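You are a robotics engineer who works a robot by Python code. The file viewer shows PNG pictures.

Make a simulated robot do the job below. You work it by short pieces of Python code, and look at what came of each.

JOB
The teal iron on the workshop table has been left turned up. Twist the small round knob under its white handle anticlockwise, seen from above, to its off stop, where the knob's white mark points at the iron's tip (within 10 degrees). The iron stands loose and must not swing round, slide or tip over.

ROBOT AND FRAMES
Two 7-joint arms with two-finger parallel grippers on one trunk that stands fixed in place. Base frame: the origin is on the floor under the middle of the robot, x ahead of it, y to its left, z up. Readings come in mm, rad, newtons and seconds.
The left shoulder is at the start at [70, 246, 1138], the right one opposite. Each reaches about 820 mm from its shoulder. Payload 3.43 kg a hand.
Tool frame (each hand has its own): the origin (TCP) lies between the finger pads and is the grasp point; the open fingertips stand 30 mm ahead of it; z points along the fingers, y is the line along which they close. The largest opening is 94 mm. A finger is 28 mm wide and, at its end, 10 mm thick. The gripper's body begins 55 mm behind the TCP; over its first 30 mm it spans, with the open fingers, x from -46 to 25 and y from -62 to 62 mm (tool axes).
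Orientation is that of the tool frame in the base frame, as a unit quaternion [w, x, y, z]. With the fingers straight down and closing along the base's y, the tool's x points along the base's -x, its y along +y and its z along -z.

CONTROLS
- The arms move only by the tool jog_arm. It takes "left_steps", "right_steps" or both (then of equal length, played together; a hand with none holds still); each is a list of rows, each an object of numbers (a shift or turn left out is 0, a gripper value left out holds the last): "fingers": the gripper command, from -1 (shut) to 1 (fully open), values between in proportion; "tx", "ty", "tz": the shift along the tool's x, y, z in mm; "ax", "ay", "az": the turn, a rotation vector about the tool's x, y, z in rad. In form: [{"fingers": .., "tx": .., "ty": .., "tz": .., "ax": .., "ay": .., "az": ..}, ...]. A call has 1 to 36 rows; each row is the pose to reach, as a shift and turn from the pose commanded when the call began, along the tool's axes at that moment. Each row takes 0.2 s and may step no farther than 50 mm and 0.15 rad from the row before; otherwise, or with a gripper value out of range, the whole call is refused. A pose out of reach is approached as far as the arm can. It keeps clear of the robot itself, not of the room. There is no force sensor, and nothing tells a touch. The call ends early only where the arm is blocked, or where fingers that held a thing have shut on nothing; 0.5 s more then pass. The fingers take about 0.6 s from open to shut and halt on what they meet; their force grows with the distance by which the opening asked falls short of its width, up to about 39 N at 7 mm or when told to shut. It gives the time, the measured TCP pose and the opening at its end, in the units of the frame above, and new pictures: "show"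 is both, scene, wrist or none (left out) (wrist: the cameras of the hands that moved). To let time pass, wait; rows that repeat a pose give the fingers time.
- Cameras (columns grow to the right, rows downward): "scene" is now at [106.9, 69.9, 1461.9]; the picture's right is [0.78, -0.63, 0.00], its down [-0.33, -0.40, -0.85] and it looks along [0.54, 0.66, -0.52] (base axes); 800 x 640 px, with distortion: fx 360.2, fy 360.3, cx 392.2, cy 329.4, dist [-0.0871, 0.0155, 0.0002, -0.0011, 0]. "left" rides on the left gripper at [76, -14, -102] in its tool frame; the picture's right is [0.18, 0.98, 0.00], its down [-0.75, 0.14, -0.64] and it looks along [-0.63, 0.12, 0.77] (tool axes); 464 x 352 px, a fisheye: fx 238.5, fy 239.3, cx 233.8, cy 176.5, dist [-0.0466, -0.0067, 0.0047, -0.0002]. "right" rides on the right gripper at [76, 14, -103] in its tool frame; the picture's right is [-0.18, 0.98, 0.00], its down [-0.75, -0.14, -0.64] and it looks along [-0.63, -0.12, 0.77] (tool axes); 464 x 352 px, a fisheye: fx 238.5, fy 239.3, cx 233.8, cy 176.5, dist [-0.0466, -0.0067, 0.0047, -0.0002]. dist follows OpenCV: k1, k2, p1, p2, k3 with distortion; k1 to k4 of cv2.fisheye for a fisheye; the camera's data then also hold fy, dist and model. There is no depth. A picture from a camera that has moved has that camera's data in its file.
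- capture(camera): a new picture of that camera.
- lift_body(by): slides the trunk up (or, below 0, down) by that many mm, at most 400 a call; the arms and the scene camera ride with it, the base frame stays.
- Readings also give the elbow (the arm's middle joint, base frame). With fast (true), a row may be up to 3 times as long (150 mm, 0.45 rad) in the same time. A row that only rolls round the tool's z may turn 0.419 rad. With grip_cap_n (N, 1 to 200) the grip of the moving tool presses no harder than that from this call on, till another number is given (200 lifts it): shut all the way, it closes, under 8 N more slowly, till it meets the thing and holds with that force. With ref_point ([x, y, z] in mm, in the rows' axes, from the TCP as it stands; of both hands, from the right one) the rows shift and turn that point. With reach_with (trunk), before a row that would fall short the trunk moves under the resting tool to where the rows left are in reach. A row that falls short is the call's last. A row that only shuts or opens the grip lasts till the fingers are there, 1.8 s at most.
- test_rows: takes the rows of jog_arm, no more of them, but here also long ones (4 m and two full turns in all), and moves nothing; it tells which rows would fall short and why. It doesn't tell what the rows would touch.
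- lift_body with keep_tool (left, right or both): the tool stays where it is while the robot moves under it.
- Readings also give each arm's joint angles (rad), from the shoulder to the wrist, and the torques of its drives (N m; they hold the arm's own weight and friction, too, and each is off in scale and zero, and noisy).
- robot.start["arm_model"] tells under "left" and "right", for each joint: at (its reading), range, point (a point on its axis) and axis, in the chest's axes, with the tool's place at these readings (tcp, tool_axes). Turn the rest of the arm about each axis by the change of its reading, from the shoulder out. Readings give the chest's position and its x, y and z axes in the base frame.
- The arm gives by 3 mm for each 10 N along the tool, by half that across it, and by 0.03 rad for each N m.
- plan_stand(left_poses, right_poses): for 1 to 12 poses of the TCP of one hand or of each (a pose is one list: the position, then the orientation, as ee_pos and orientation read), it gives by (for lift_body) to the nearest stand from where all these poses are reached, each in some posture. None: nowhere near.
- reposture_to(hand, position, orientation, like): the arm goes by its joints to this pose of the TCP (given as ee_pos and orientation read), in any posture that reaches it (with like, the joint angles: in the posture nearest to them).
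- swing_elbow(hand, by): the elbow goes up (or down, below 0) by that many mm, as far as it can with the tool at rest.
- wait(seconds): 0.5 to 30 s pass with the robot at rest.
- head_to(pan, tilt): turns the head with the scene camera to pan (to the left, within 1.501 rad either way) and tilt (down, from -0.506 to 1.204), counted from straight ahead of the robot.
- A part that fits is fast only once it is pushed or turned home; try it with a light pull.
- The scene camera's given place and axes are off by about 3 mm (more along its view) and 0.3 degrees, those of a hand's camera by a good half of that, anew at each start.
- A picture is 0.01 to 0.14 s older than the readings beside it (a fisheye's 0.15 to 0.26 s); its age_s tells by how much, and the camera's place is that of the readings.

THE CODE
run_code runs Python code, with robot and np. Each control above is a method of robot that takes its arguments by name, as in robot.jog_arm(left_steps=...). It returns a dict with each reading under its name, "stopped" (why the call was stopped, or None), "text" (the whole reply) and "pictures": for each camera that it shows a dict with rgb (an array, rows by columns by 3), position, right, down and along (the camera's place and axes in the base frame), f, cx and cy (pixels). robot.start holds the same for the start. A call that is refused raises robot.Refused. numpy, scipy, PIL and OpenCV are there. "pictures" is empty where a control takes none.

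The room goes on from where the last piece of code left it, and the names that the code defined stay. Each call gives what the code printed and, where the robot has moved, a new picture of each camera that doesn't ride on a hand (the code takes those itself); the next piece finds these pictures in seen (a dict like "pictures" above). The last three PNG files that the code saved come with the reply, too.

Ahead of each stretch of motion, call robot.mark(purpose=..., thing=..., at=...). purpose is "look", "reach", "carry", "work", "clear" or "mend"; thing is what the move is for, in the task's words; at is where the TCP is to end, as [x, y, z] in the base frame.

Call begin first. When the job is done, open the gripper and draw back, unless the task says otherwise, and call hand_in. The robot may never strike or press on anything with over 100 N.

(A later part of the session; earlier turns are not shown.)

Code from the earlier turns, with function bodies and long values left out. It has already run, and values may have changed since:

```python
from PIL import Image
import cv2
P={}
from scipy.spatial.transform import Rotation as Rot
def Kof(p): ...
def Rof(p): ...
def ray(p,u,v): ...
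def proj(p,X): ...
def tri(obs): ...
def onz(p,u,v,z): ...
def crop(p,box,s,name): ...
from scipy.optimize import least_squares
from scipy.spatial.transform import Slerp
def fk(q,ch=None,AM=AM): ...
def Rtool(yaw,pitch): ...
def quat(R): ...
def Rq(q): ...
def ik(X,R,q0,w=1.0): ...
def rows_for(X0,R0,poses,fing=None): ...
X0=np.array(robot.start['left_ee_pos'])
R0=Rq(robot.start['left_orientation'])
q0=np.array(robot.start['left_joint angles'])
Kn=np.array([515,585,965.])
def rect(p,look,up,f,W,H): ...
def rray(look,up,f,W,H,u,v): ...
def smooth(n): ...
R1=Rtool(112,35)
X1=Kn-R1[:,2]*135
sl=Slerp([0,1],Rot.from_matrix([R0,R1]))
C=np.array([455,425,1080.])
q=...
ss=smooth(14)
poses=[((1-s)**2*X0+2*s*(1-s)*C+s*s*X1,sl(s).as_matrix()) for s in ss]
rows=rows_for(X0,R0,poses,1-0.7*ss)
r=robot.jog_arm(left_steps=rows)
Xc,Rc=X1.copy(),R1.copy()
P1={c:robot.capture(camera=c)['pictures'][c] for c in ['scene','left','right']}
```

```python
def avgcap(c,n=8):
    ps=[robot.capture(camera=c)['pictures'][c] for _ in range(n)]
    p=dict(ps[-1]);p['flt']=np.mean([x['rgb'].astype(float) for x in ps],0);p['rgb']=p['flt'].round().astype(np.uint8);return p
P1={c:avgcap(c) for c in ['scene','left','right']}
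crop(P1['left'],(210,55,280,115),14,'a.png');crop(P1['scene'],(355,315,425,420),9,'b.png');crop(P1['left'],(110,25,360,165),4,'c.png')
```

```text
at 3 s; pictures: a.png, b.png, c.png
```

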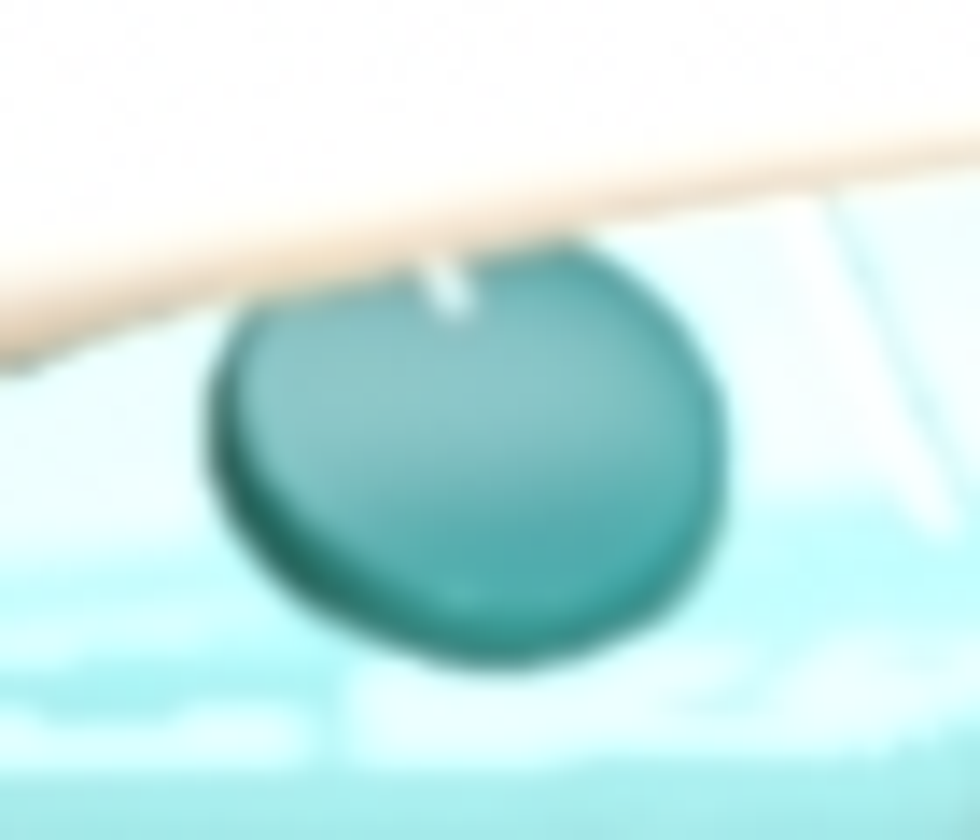

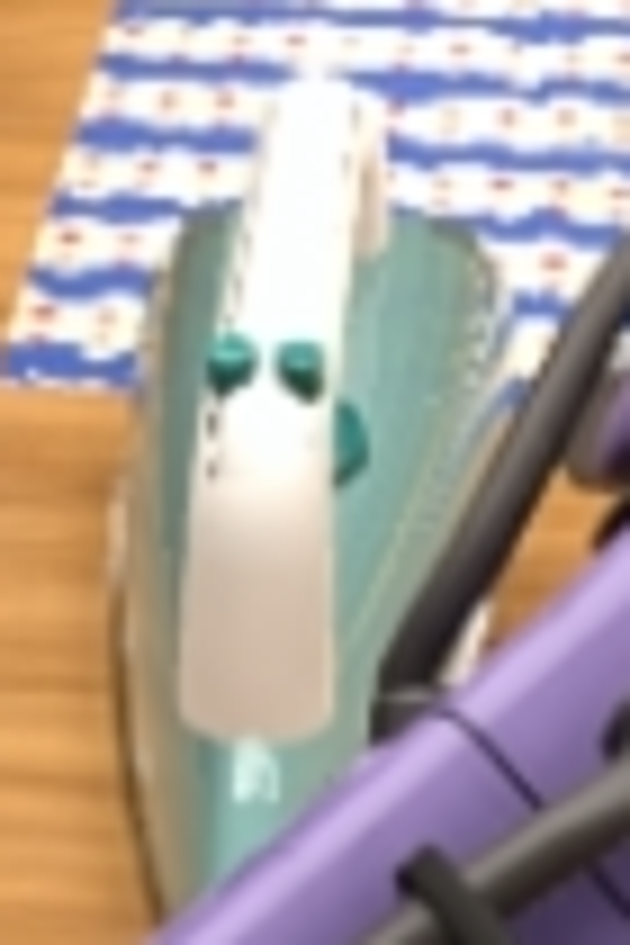

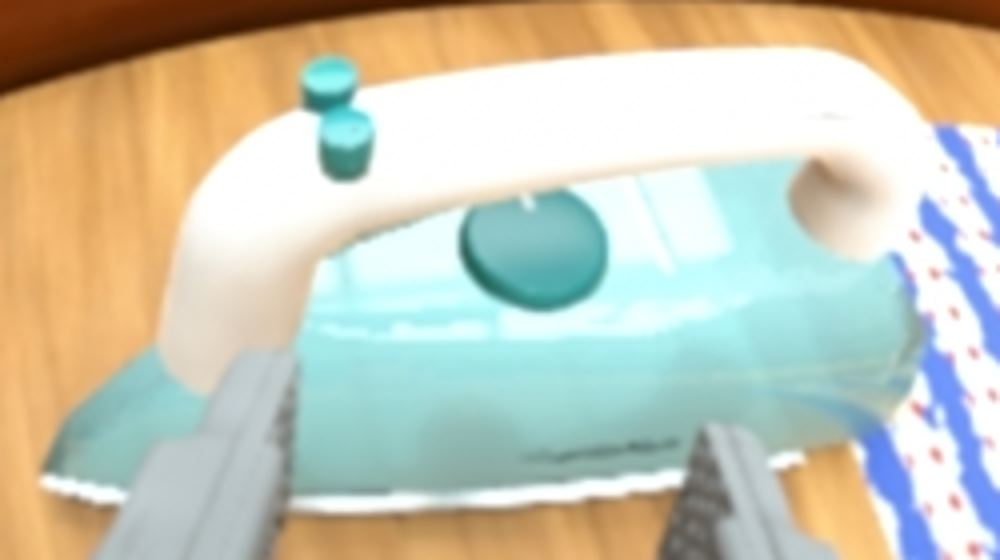

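```python
def cc(box,s): return lambda x,y:(box[0]+x/s-.5,box[1]+y/s-.5)
A=cc((210,55),14);B=cc((355,315),9);Cc=cc((110,25),4)
L,S=P1['left'],P1['scene']
print('btnL',tri([(L,*Cc(329,75)),(S,*B(232,352))]))
print('btnR',tri([(L,*Cc(347,128)),(S,*B(298,356))]))
print('tip',tri([(L,*Cc(40,482)),(P['scene'],350+214/7-.5,300+950/7-.5),(P['left'],256.5,128),(P['right'],384+218/5-.5,30+122/5-.5)]))
print('tip LL',tri([(L,*Cc(40,482)),(P['left'],256.5,128)]))
print('cloth',tri([(L,443.5,182),(P['scene'],463,308.5)]))
print('table corner',tri([(L,72.5,63),(P['left'],350.5,5.5),(S,275,465)]))
top=[(240,385),(265,455),(330,530),(420,595),(520,625),(610,610),(680,560),(715,480),(710,400),(660,315),(580,245),(255,320)]
def fitc(pts):
    pts=np.array(pts);Am=np.c_[2*pts[:,:2],np.ones(len(pts))];s=np.linalg.lstsq(Am,(pts[:,:2]**2).sum(1),rcond=None)[0];r=np.sqrt(s[2]+s[0]**2+s[1]**2)
    return s[:2],r,np.linalg.norm(pts[:,:2]-s[:2],axis=1)-r
for z in (950,955,960,965,970,975):
    c,rr,e=fitc([onz(L,*A(*p),z) for p in top])
    th=np.linspace(0,6.28,60);cir=np.c_[c[0]+rr*np.cos(th),c[1]+rr*np.sin(th),0*th+z]
    ps=proj(S,cir);pr=proj(P1['right'],cir)
    m=onz(L,*A(452,305),z)[:2]-c
    print(z,c,round(rr,1),e.round(1),ps[ps[:,0].argmax()],pr[pr[:,0].argmin()],np.degrees(np.arctan2(m[1],m[0])),np.hypot(*m))
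print(B(368,440))
crop(P1['right'],(440,95,464,130),20,'a.png')
```

```text
btnL (array([ 479.577,  566.08 , 1024.092]), [array([ 0.3, -0.7]), array([0.2, 0.3])])
btnR (array([ 491.132,  555.51 , 1023.309]), [array([ 0.4, -1.1]), array([0.3, 0.4])])
tip (array([416.194, 487.314, 889.826]), [array([-0.3, -1.3]), array([ 0.6, -0.2]), array([-0. , -1.8]), array([-0.1,  0.9])])
tip LL (array([418.167, 486.784, 891.003]), [array([ 0.3, -0.6]), array([-0.7, -0.2])])
cloth (array([869.178, 670.3  , 959.348]), [array([-0.5, -0.1]), array([ 0.2, -0.3])])
table corner (array([214.751, 565.401, 878.522]), [array([ 0.6, -0.2]), array([-1.8, -1.3]), array([-0.3, -0.9])])
950 [523.767 606.26 ] 19.8 [ 0.2 -0.7 -1.3 -0.1  1.1  0.9  0.1 -0.8 -0.9 -0.5  1.1  0.5] [393.887 364.938] [460.919 114.144] 132.18131436913652 11.328288583701386
955 [524.643 602.422] 19.4 [ 0.2 -0.7 -1.3 -0.1  1.1  0.9  0.1 -0.8 -0.9 -0.5  1.1  0.5] [395.025 363.854] [461.431 115.464] 132.18131436914476 11.064102749190829
960 [525.518 598.584] 18.9 [ 0.2 -0.7 -1.3 -0.1  1.1  0.9  0.1 -0.7 -0.8 -0.5  1.1  0.5] [396.176 362.757] [461.946 116.806] 132.18131436914103 10.799916914677084
965 [526.393 594.747] 18.4 [ 0.2 -0.7 -1.2 -0.1  1.   0.9  0.1 -0.7 -0.8 -0.5  1.   0.5] [397.34  362.155] [462.465 118.174] 132.1813143691518 10.535731080165782
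970 [527.268 590.909] 18.0 [ 0.2 -0.7 -1.2 -0.1  1.   0.8  0.1 -0.7 -0.8 -0.5  1.   0.5] [398.52  361.021] [462.987 119.566] 132.1813143691406 10.271545245652668
975 [528.144 587.071] 17.5 [ 0.2 -0.6 -1.2 -0.1  1.   0.8  0.1 -0.7 -0.8 -0.5  1.   0.5] [399.712 359.875] [463.513 120.983] 132.18131436913183 10.007359411138802
(395.3888888888889, 363.3888888888889)
at 3 s; pictures: a.png
```

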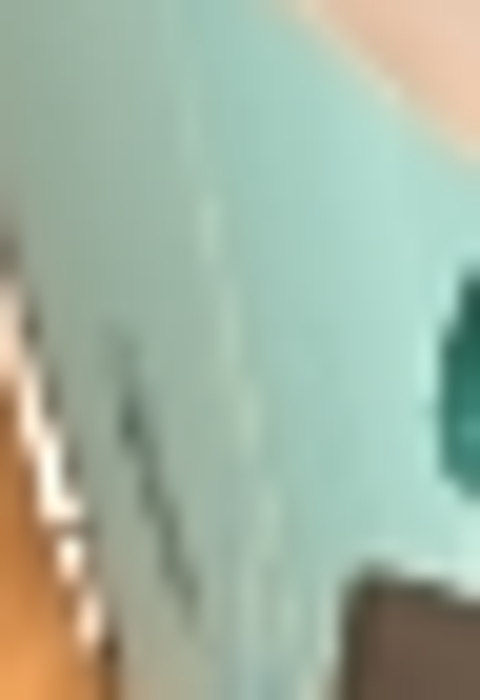

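```python
Kc=np.array([524.8,601.6,0]);tipdir=226.7
eu=np.array([np.cos(np.radians(tipdir)),np.sin(np.radians(tipdir)),0]);ev=np.cross([0,0,1],eu);ez=np.array([0,0,1.])
def toI(X): d=np.array(X)-Kc;return np.stack([d@eu,d@ev,d@ez],-1)
def frI(u,v,z): return Kc+np.multiply.outer(u,eu)+np.multiply.outer(v,ev)+np.multiply.outer(z,ez)
def sideview(p,v,name,s=4,ur=(170,-130),zr=(1040,880)):
    U,Z=np.meshgrid(np.arange(ur[0],ur[1],-1/s),np.arange(zr[0],zr[1],-1/s))
    m=proj(p,frI(U.ravel(),0*U.ravel()+v,Z.ravel())).reshape(*U.shape,2).astype(np.float32)
    im=cv2.remap(p['rgb'],m[...,0],m[...,1],cv2.INTER_CUBIC);ov=im.copy()
    for u in range(ur[0]//20*20,ur[1],-20):
        x=int((ur[0]-u)*s);cv2.line(ov,(x,0),(x,im.shape[0]),(0,0,0),1);cv2.putText(ov,str(u),(x+2,12),0,.45,(0,0,0),1)
    for z in range(zr[0]//10*10,zr[1],-10):
        y=int((zr[0]-z)*s);cv2.line(ov,(0,y),(im.shape[1],y),(0,0,0),1);cv2.putText(ov,str(z),(2,y-2),0,.45,(0,0,0),1)
    Image.fromarray(cv2.addWeighted(im,.5,ov,.5,0)).save(name)
sideview(L,0,'a.png')
print(toI(L['position']),toI(S['position']))
crop(S,(560,360,780,560),5,'b.png')
```

```text
[  91.338  136.226 1164.4  ] [ 673.702   60.509 1461.9  ]
at 3 s; pictures: a.png, b.png
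```

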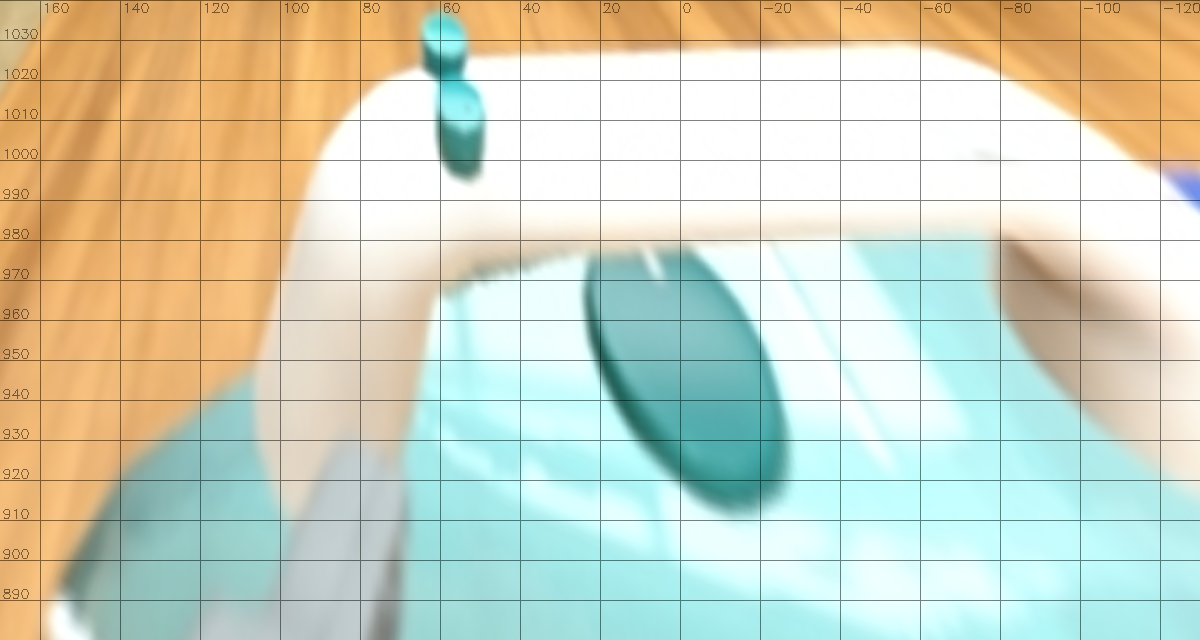

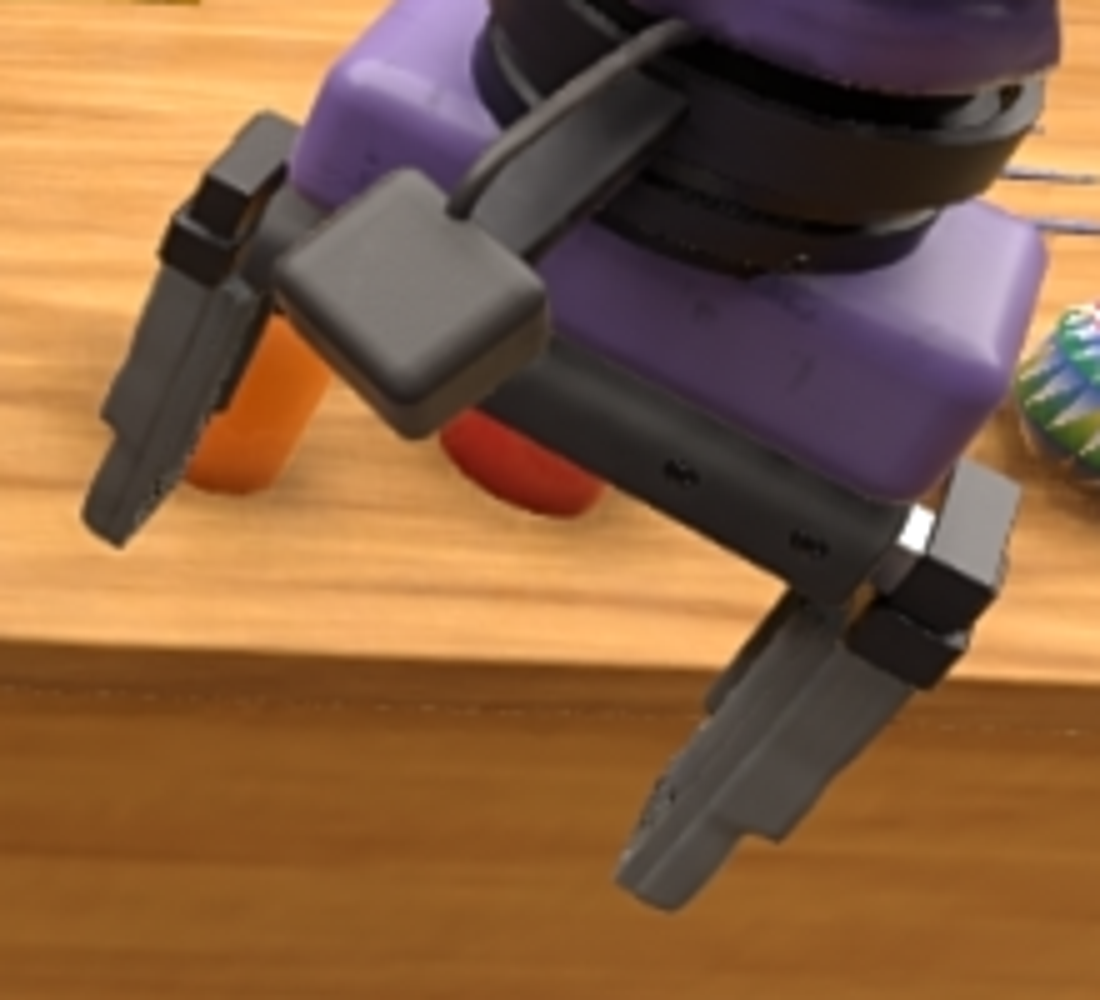

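```python
print('cup',onz(S,606,455,887),onz(S,668,458,887))
def hdir(yaw): return np.array([np.cos(np.radians(yaw)),np.sin(np.radians(yaw)),0])
def fcmd(w): return 2*w/94-1
def line(Xa,Ra,Xb,Rb,n):
    sl=Slerp([0,1],Rot.from_matrix([Ra,Rb]));return [(Xa+(Xb-Xa)*s,sl(s).as_matrix()) for s in smooth(n)]
def go(poses,fing=None,**kw):
    global Xc,Rc,last
    r=robot.jog_arm(left_steps=rows_for(Xc,Rc,poses,fing),**kw);last=r
    Xc,Rc=poses[-1][0].copy(),poses[-1][1].copy()
    Rm=Rq(r['left_orientation'])
    print('stopped',r['stopped'],'t',r['time_s'],'pos',r['left_ee_pos'],'err',np.array(r['left_ee_pos'])-Xc,'rot err deg',np.degrees(Rot.from_matrix(Rm@Rc.T).as_rotvec()),'w',r['left_gripper_width'])
    print(r['left_joint angles'],r['left_joint torques'],r['left_elbow'],r['chest position'])
    return r
R2=Rtool(108,8);X2=Kc-hdir(108)*92+ez*975
poses=line(Xc,Rc,X2,R2,8)
t=robot.test_rows(left_steps=rows_for(Xc,Rc,poses))['text'];print(t)
if 'every row' in t:
    robot.mark(purpose='reach',thing='knob of the teal iron',at=[float(v) for v in X2])
    go(poses,np.linspace(fcmd(60),fcmd(54),8))
    P2={c:avgcap(c) for c in ['scene','left','right']}
    crop(P2['left'],(0,0,464,352),2,'a.png');sideview(P2['left'],0,'b.png')
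```

```text
cup [730.258 155.227 887.   ] [820.049  64.461 887.   ]
every row is in reach
stopped None t 5.5 pos [554.4, 514.8, 974.6] err [ 1.17   0.697 -0.4  ] rot err deg [-0.072  0.024 -0.183] w 55.0
[1.745, -0.248, -0.745, 1.084, -0.183, -1.504, -0.585] [19.61, -0.26, -6.32, -3.75, -0.69, -0.41, -0.07] [357.3, 194.6, 1165.6] [-0.2, -0.2, 1138.6]
at 5 s; pictures: scene, a.png, b.png
```

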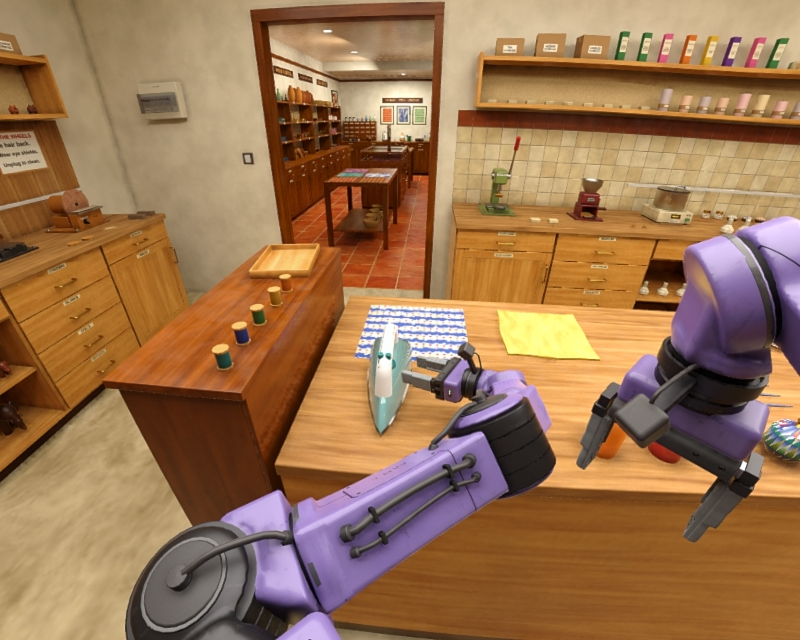

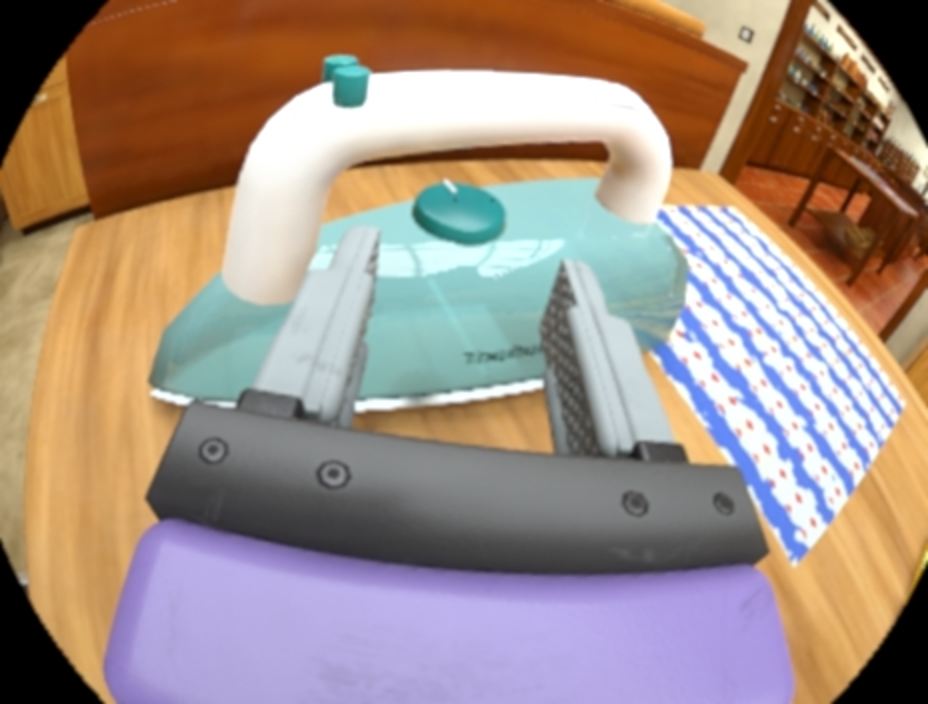

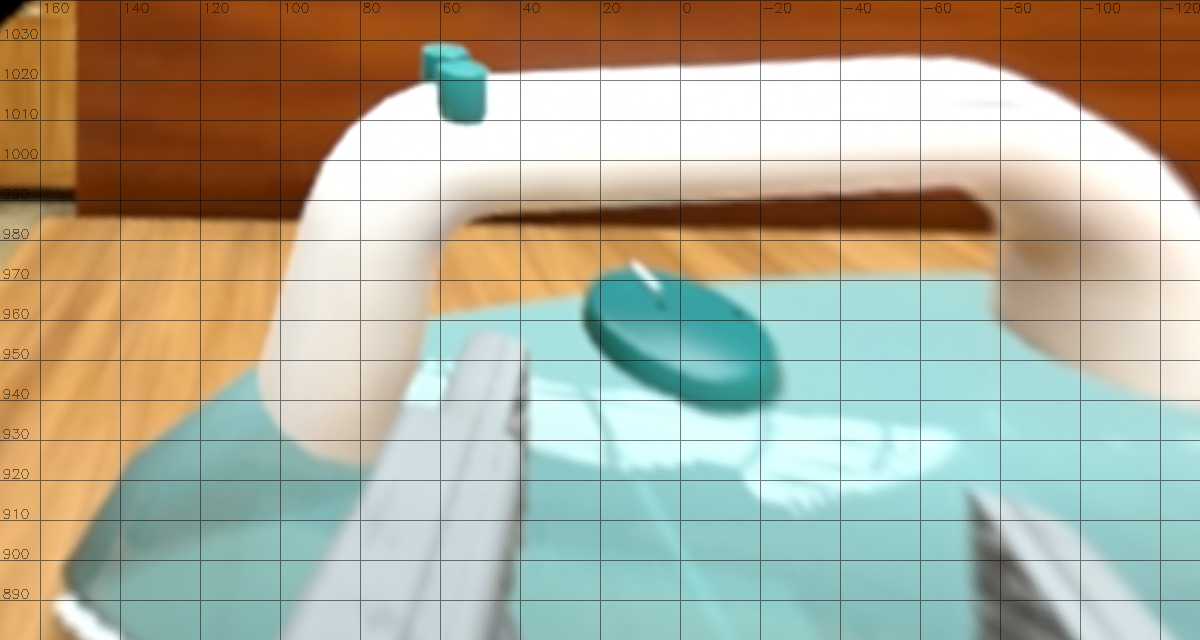

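```python
L2=P2['left'];S2=P2['scene']
crop(L2,(195,80,265,130),16,'a.png')
def ecrop(p,box,s,name,ch=1):
    a=p['flt'][box[1]:box[3],box[0]:box[2],ch];a=cv2.resize(a,None,fx=s,fy=s,interpolation=cv2.INTER_CUBIC)
    a=(a-a.min())/(a.max()-a.min());Image.fromarray(cv2.applyColorMap((a*255).astype(np.uint8),cv2.COLORMAP_TURBO)[...,::-1]).save(name)
ecrop(L2,(195,80,265,130),16,'b.png')
crop(S2,(355,315,485,440),8,'c.png')
print(toI(L2['position']))
```

```text
[  99.076  153.823 1065.1  ]
at 5 s; pictures: a.png, b.png, c.png
```

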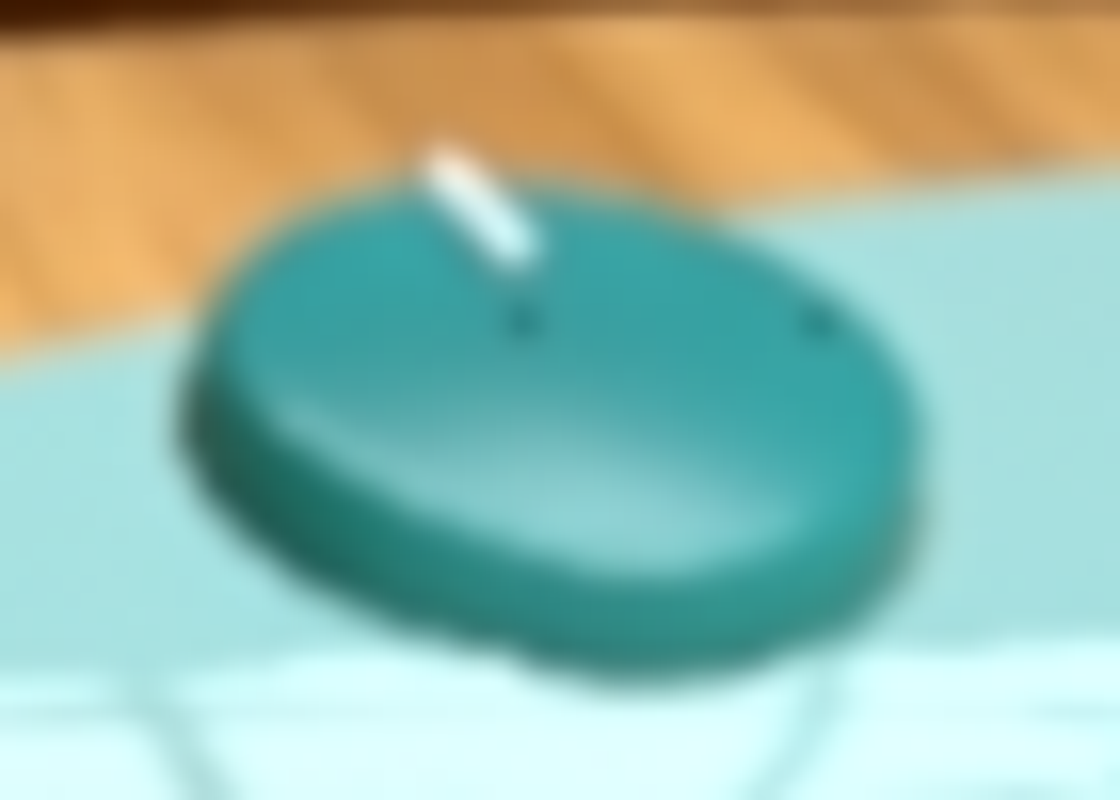

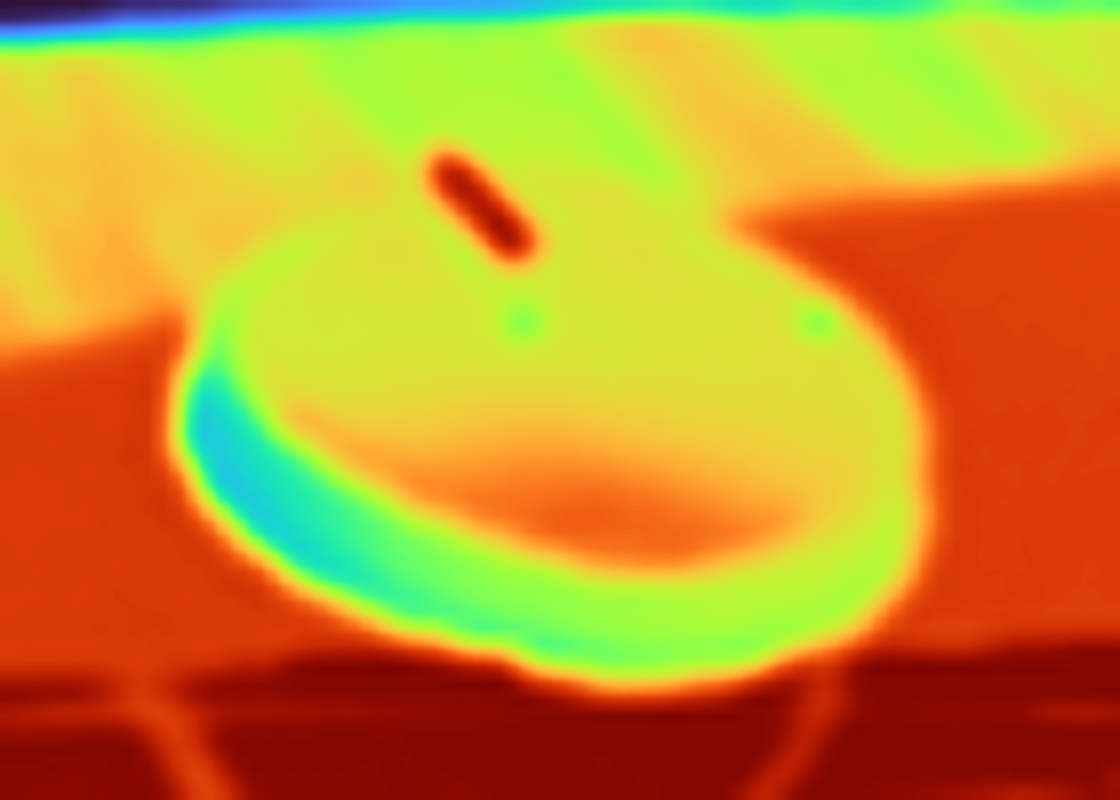

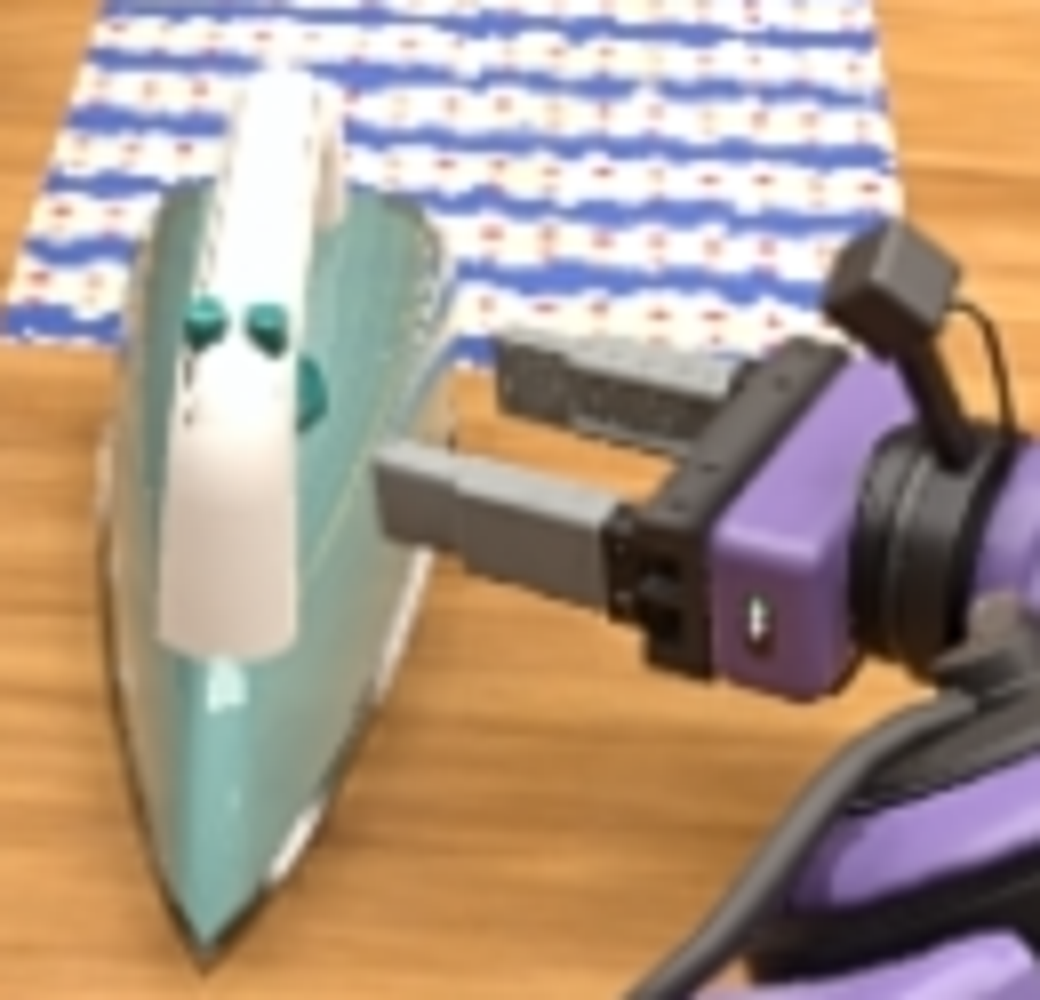

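```python
A2=cc((195,80),16)
print('mark inner',(lambda t:(toI(t[0]),t[1]))(tri([(L,*A(452,300)),(L2,*A2(515,242))])))
top1=[(240,385),(265,455),(330,530),(420,590),(520,620),(610,607),(680,555),(722,480),(718,400),(665,315),(585,245),(250,320)]
bot1=[(200,430),(215,505),(275,590),(370,645),(500,675),(610,650),(690,585)]
top2=[(225,330),(235,275),(300,210),(400,180),(560,180),(720,225),(830,290),(900,365),(915,440),(860,525),(760,570),(650,582),(520,555),(400,505),(290,435)]
bot2=[(172,420),(205,510),(290,585),(400,640),(530,672),(640,693),(760,675),(860,630),(920,560)]
def circ(c,r,n,h,th=np.linspace(0,2*np.pi,720)):
    n=n/np.linalg.norm(n);a=np.cross(ev,n);a/=np.linalg.norm(a);b=np.cross(n,a)
    return c+h*n+r*(np.outer(np.cos(th),a)+np.outer(np.sin(th),b))
def cres(p,uvs,c,r,n):
    n=n/np.linalg.norm(n);pc=proj(p,circ(c,r,n,0));out=[]
    for uv in uvs: out.append(cv2.pointPolygonTest(pc.astype(np.float32),(float(uv[0]),float(uv[1])),True))
    return out
def model(x): 
    n=ez+x[6]*eu+x[7]*ev;n/=np.linalg.norm(n);c=frI(x[0],x[1],x[2]);return c,n
def f(x,wt):
    c,n=model(x)
    return np.r_[cres(L,[A(*p) for p in top1],c,x[3],n),cres(L,[A(*p) for p in bot1],c-x[5]*n,x[4],n),cres(L2,[A2(*p) for p in top2],c,x[3],n),cres(L2,[A2(*p) for p in bot2],c-x[5]*n,x[4],n),wt*x[6],wt*x[7]]
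for wt in (0.1,1000):
    s=least_squares(lambda y:f(y-100,wt),np.array([0,0,957,19,20,6,0,0.])+100,diff_step=2e-5);xk=s.x-100;print(xk,np.std(s.fun))
def padview(p,y,name,s=10):
    Xm=np.array(last['left_ee_pos']);Rm=Rq(last['left_orientation'])
    Z,X=np.meshgrid(np.arange(-40,45,1/s),np.arange(25,-25,-1/s))
    pts=Xm+np.stack([X.ravel(),0*X.ravel()+y,Z.ravel()],1)@Rm.T
    m=proj(p,pts).reshape(*X.shape,2).astype(np.float32)
    im=cv2.remap(p['rgb'],m[...,0],m[...,1],cv2.INTER_CUBIC);ov=im.copy()
    for z in range(-40,45,10):
        x=int((z+40)*s);cv2.line(ov,(x,0),(x,im.shape[0]),(255,0,0),1);cv2.putText(ov,str(z),(x+2,12),0,.45,(255,0,0),1)
    for xx in (-20,-14,-10,0,10,14,20):
        yy=int((25-xx)*s);cv2.line(ov,(0,yy),(im.shape[1],yy),(255,0,0),1);cv2.putText(ov,str(xx),(2,yy-2),0,.45,(255,0,0),1)
    return cv2.addWeighted(im,.4,ov,.6,0)
Image.fromarray(np.vstack([padview(L2,27.5,''),padview(L2,-27.5,'')])).save('a.png')
crop(L2,(110,100,350,240),5,'b.png')
```

```text
mark inner (array([  3.45 ,  -4.436, 966.044]), [array([-0.1, -0. ]), array([0.1, 0. ])])
[  3.337   3.795 963.392  18.745  20.722   6.033  -0.013   0.067] 0.3444656426790646
[  3.336   3.82  963.289  19.101  20.534   6.683  -0.      0.   ] 0.53429641164575
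at 5 s; pictures: a.png, b.png
```

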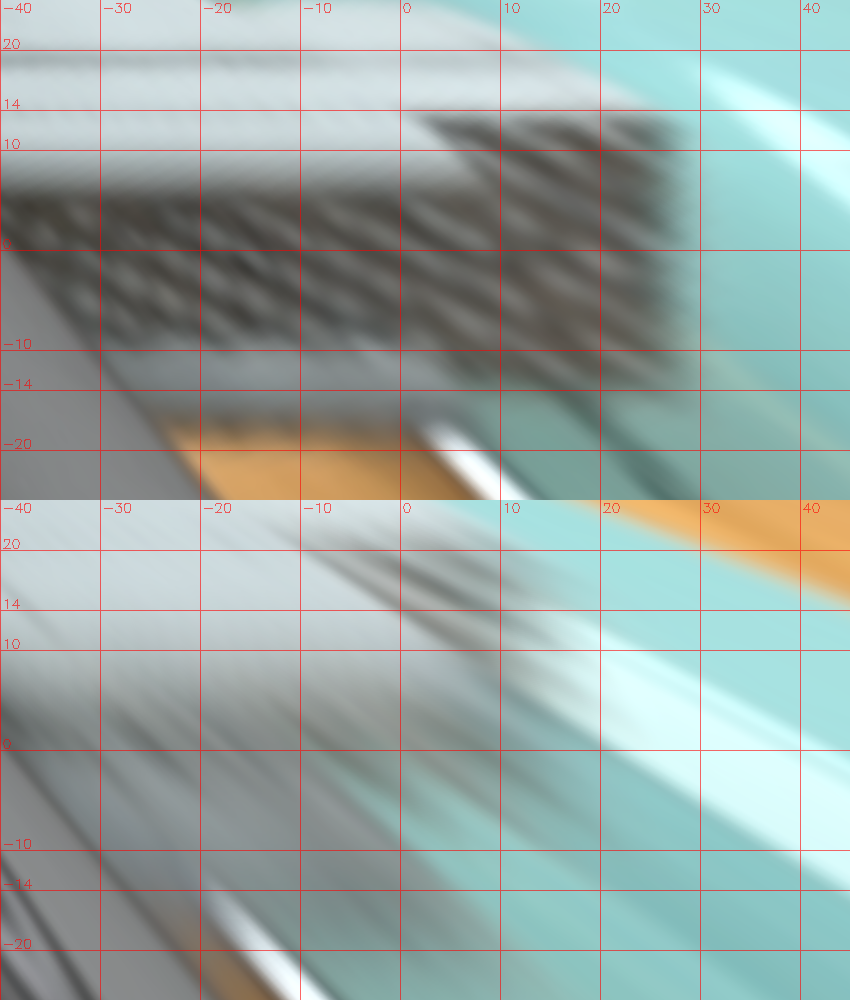

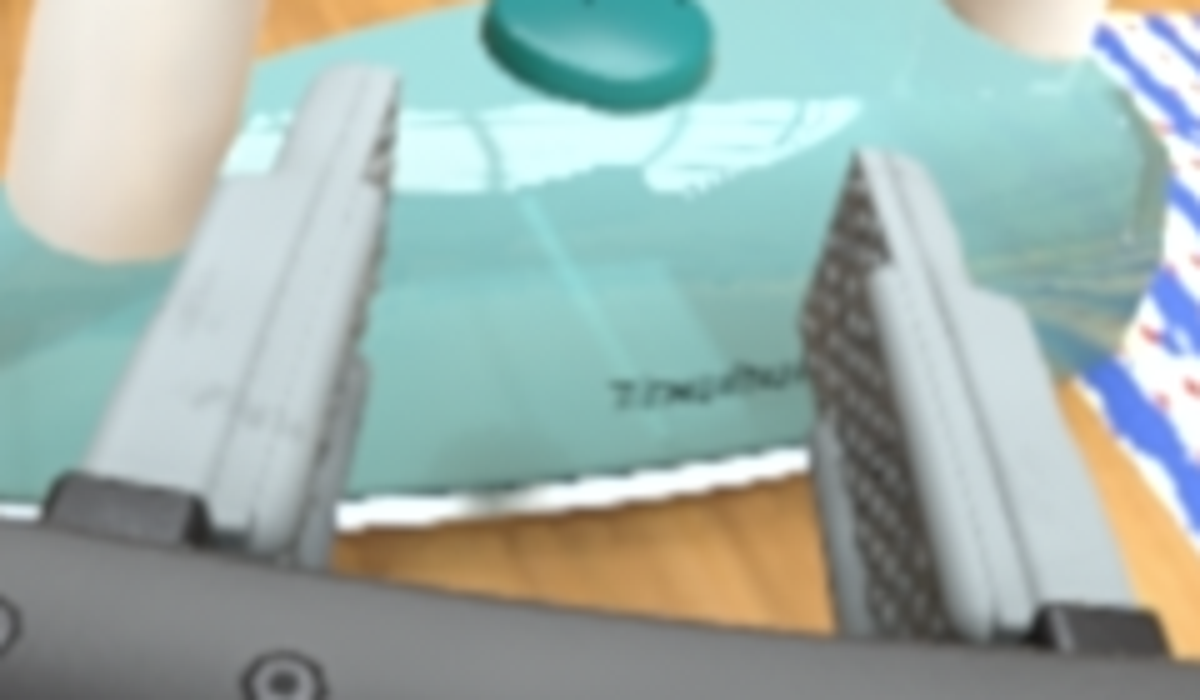

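```python
def boxpts(x,y,z):
    c=np.array([[a,b,d] for a in x for b in y for d in z],float)
    e=[(i,j) for i in range(8) for j in range(i+1,8) if bin(i^j).count('1')==1];return c,e
def overlay(p,box,s,name,polys=(),segs=()):
    im=np.array(crop(p,box,s,name))
    T=lambda X:((proj(p,X)-box[:2]+.5)*s).round().astype(np.int32)
    for P_ in polys: cv2.polylines(im,[T(P_)],False,(255,0,0),1,cv2.LINE_AA)
    for a,b in segs: cv2.polylines(im,[T(np.linspace(a,b,10))],False,(255,0,0),1,cv2.LINE_AA)
    Image.fromarray(im).save(name)
def handsegs(X,R,w):
    out=[]
    for bx in [((-14,14),(w/2,w/2+10),(-45,30)),((-14,14),(-w/2,-w/2-10),(-45,30))]:
        c,e=boxpts(*bx);c=X+c@R.T;out+=[(c[i],c[j]) for i,j in e]
    return out
Xm=np.array(last['left_ee_pos']);Rm=Rq(last['left_orientation'])
c,n=model(xk)
overlay(S2,(370,340,460,410),12,'a.png',[circ(c,xk[3],n,0),circ(c,xk[4],n,-xk[5])],handsegs(Xm,Rm,55))
crop(L2,(150,18,200,62),16,'b.png');crop(L2,(60,165,110,215),16,'c.png')
```

```text
at 5 s; pictures: a.png, b.png, c.png
```

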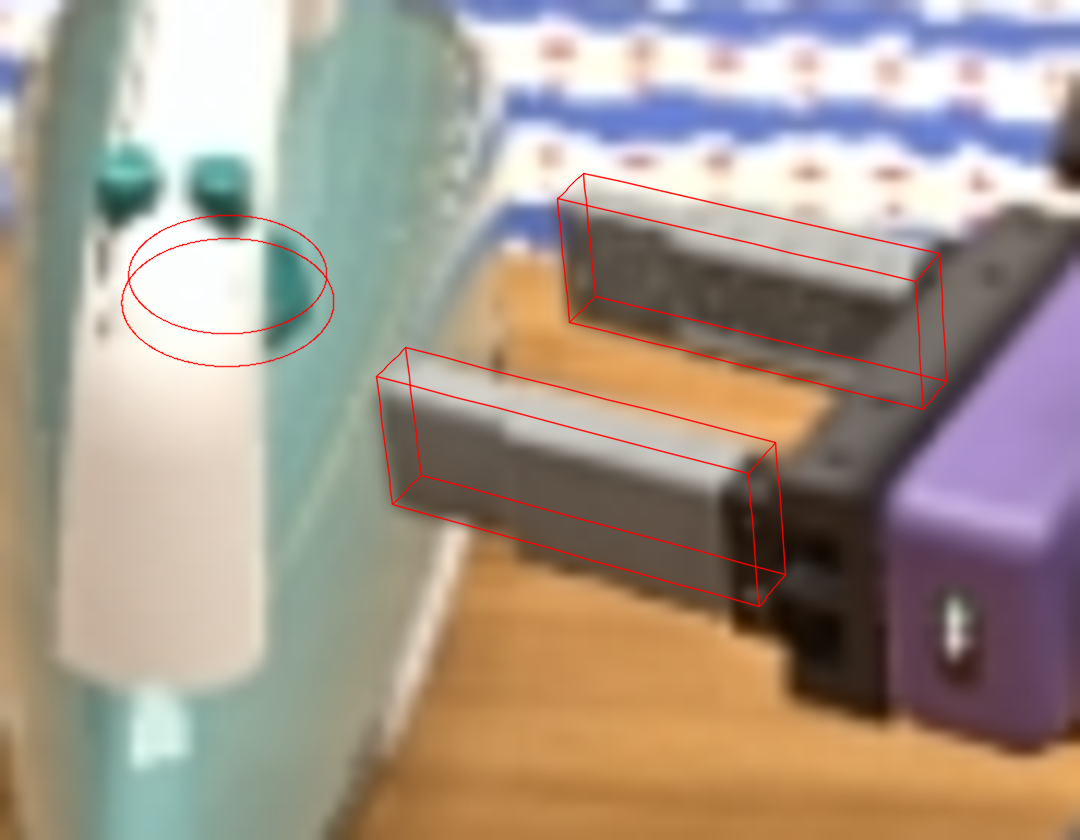

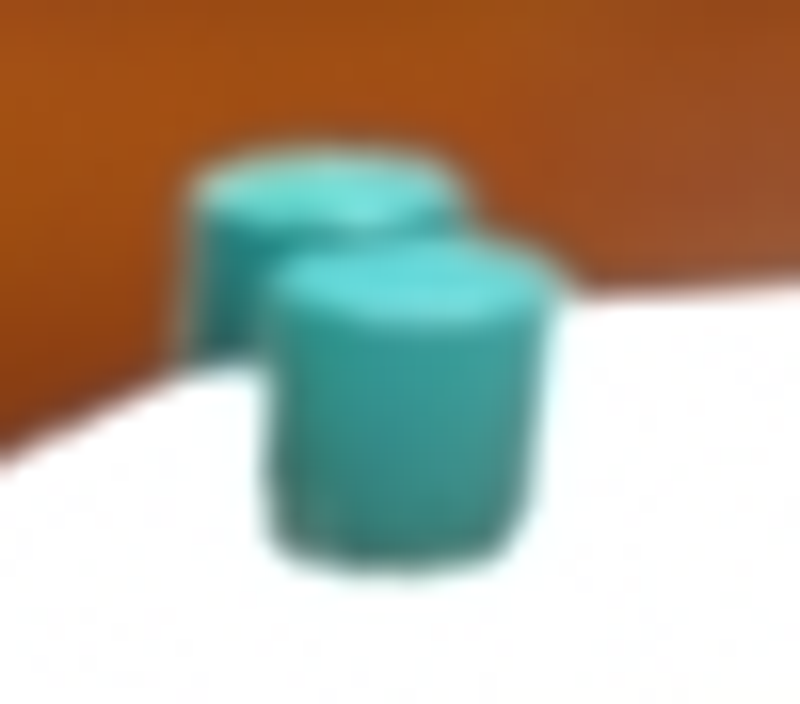

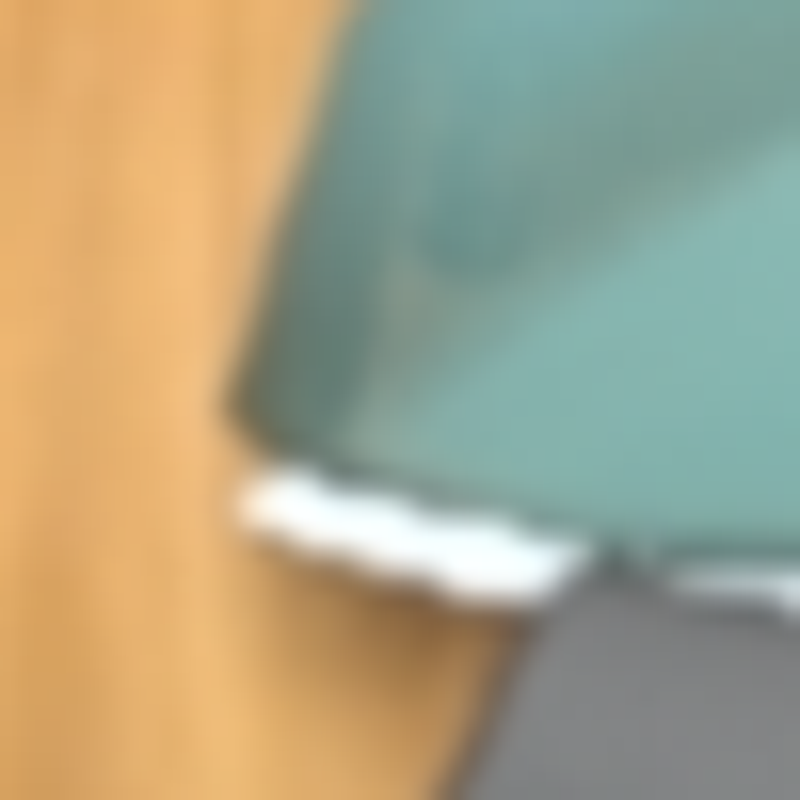

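```python
B2=cc((150,18),16);T2=cc((60,165),16);SS=cc((370,340),12)
for nm,o,sp in [('btnL',[(L,*Cc(329,75)),(L2,*B2(330,188))],SS(127,172)),('btnR',[(L,*Cc(347,128)),(L2,*B2(415,280))],SS(219,178)),('tip',[(L,*Cc(40,482)),(L2,*T2(240,505))],(350+214/7-.5,300+950/7-.5)),
  ('corner',[(L,72.5,63),(L2,38,113)],(275,465)),('clothFR',[(L,391,61),(L2,366.5,103.5)],(371,305)),('clothNR',[(L,369,232),(L2,397.5,281.5)],(470,363)),('clothFarR',[(L,443.5,182),(L2,453,202)],(463,308.5))]:
    X,e=tri(o);print(nm,toI(X),e,proj(S2,X)[0]-sp)
print(proj(P['left'],tri([(L,*Cc(40,482)),(L2,*T2(240,505))])[0]))
crop(L,(170,30,220,80),16,'a.png');crop(L,(105,120,155,170),16,'b.png');crop(P['left'],(240,115,290,165),16,'c.png')
```

```text
btnL [  57.595   -5.42  1026.266] [array([0.3, 0. ]), array([-0.3, -0. ])] [ 1.715 -0.552]
btnR [  57.821   10.686 1025.968] [array([0., 0.]), array([-0.,  0.])] [ 1.697 -0.555]
tip [156.353   2.369 892.228] [array([ 0.4, -0.2]), array([-0.6,  0.2])] [ 1.894 -1.395]
corner [ 234.253 -189.947  887.905] [array([ 0.5, -0.3]), array([-0.6,  0.2])] [ 4.849 -5.553]
clothFR [-452.448  -92.106  877.814] [array([-0.7, -0.5]), array([0.8, 0.4])] [ 0.898 -1.373]
clothNR [-211.971  246.052  797.426] [array([0.1, 0.2]), array([-0.1, -0.2])] [3.867 4.24 ]
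clothFarR [-446.201  233.515  874.031] [array([0.1, 0.4]), array([-0.3, -0.3])] [1.722 0.087]
[[255.28  128.917]]
at 5 s; pictures: a.png, b.png, c.png
```

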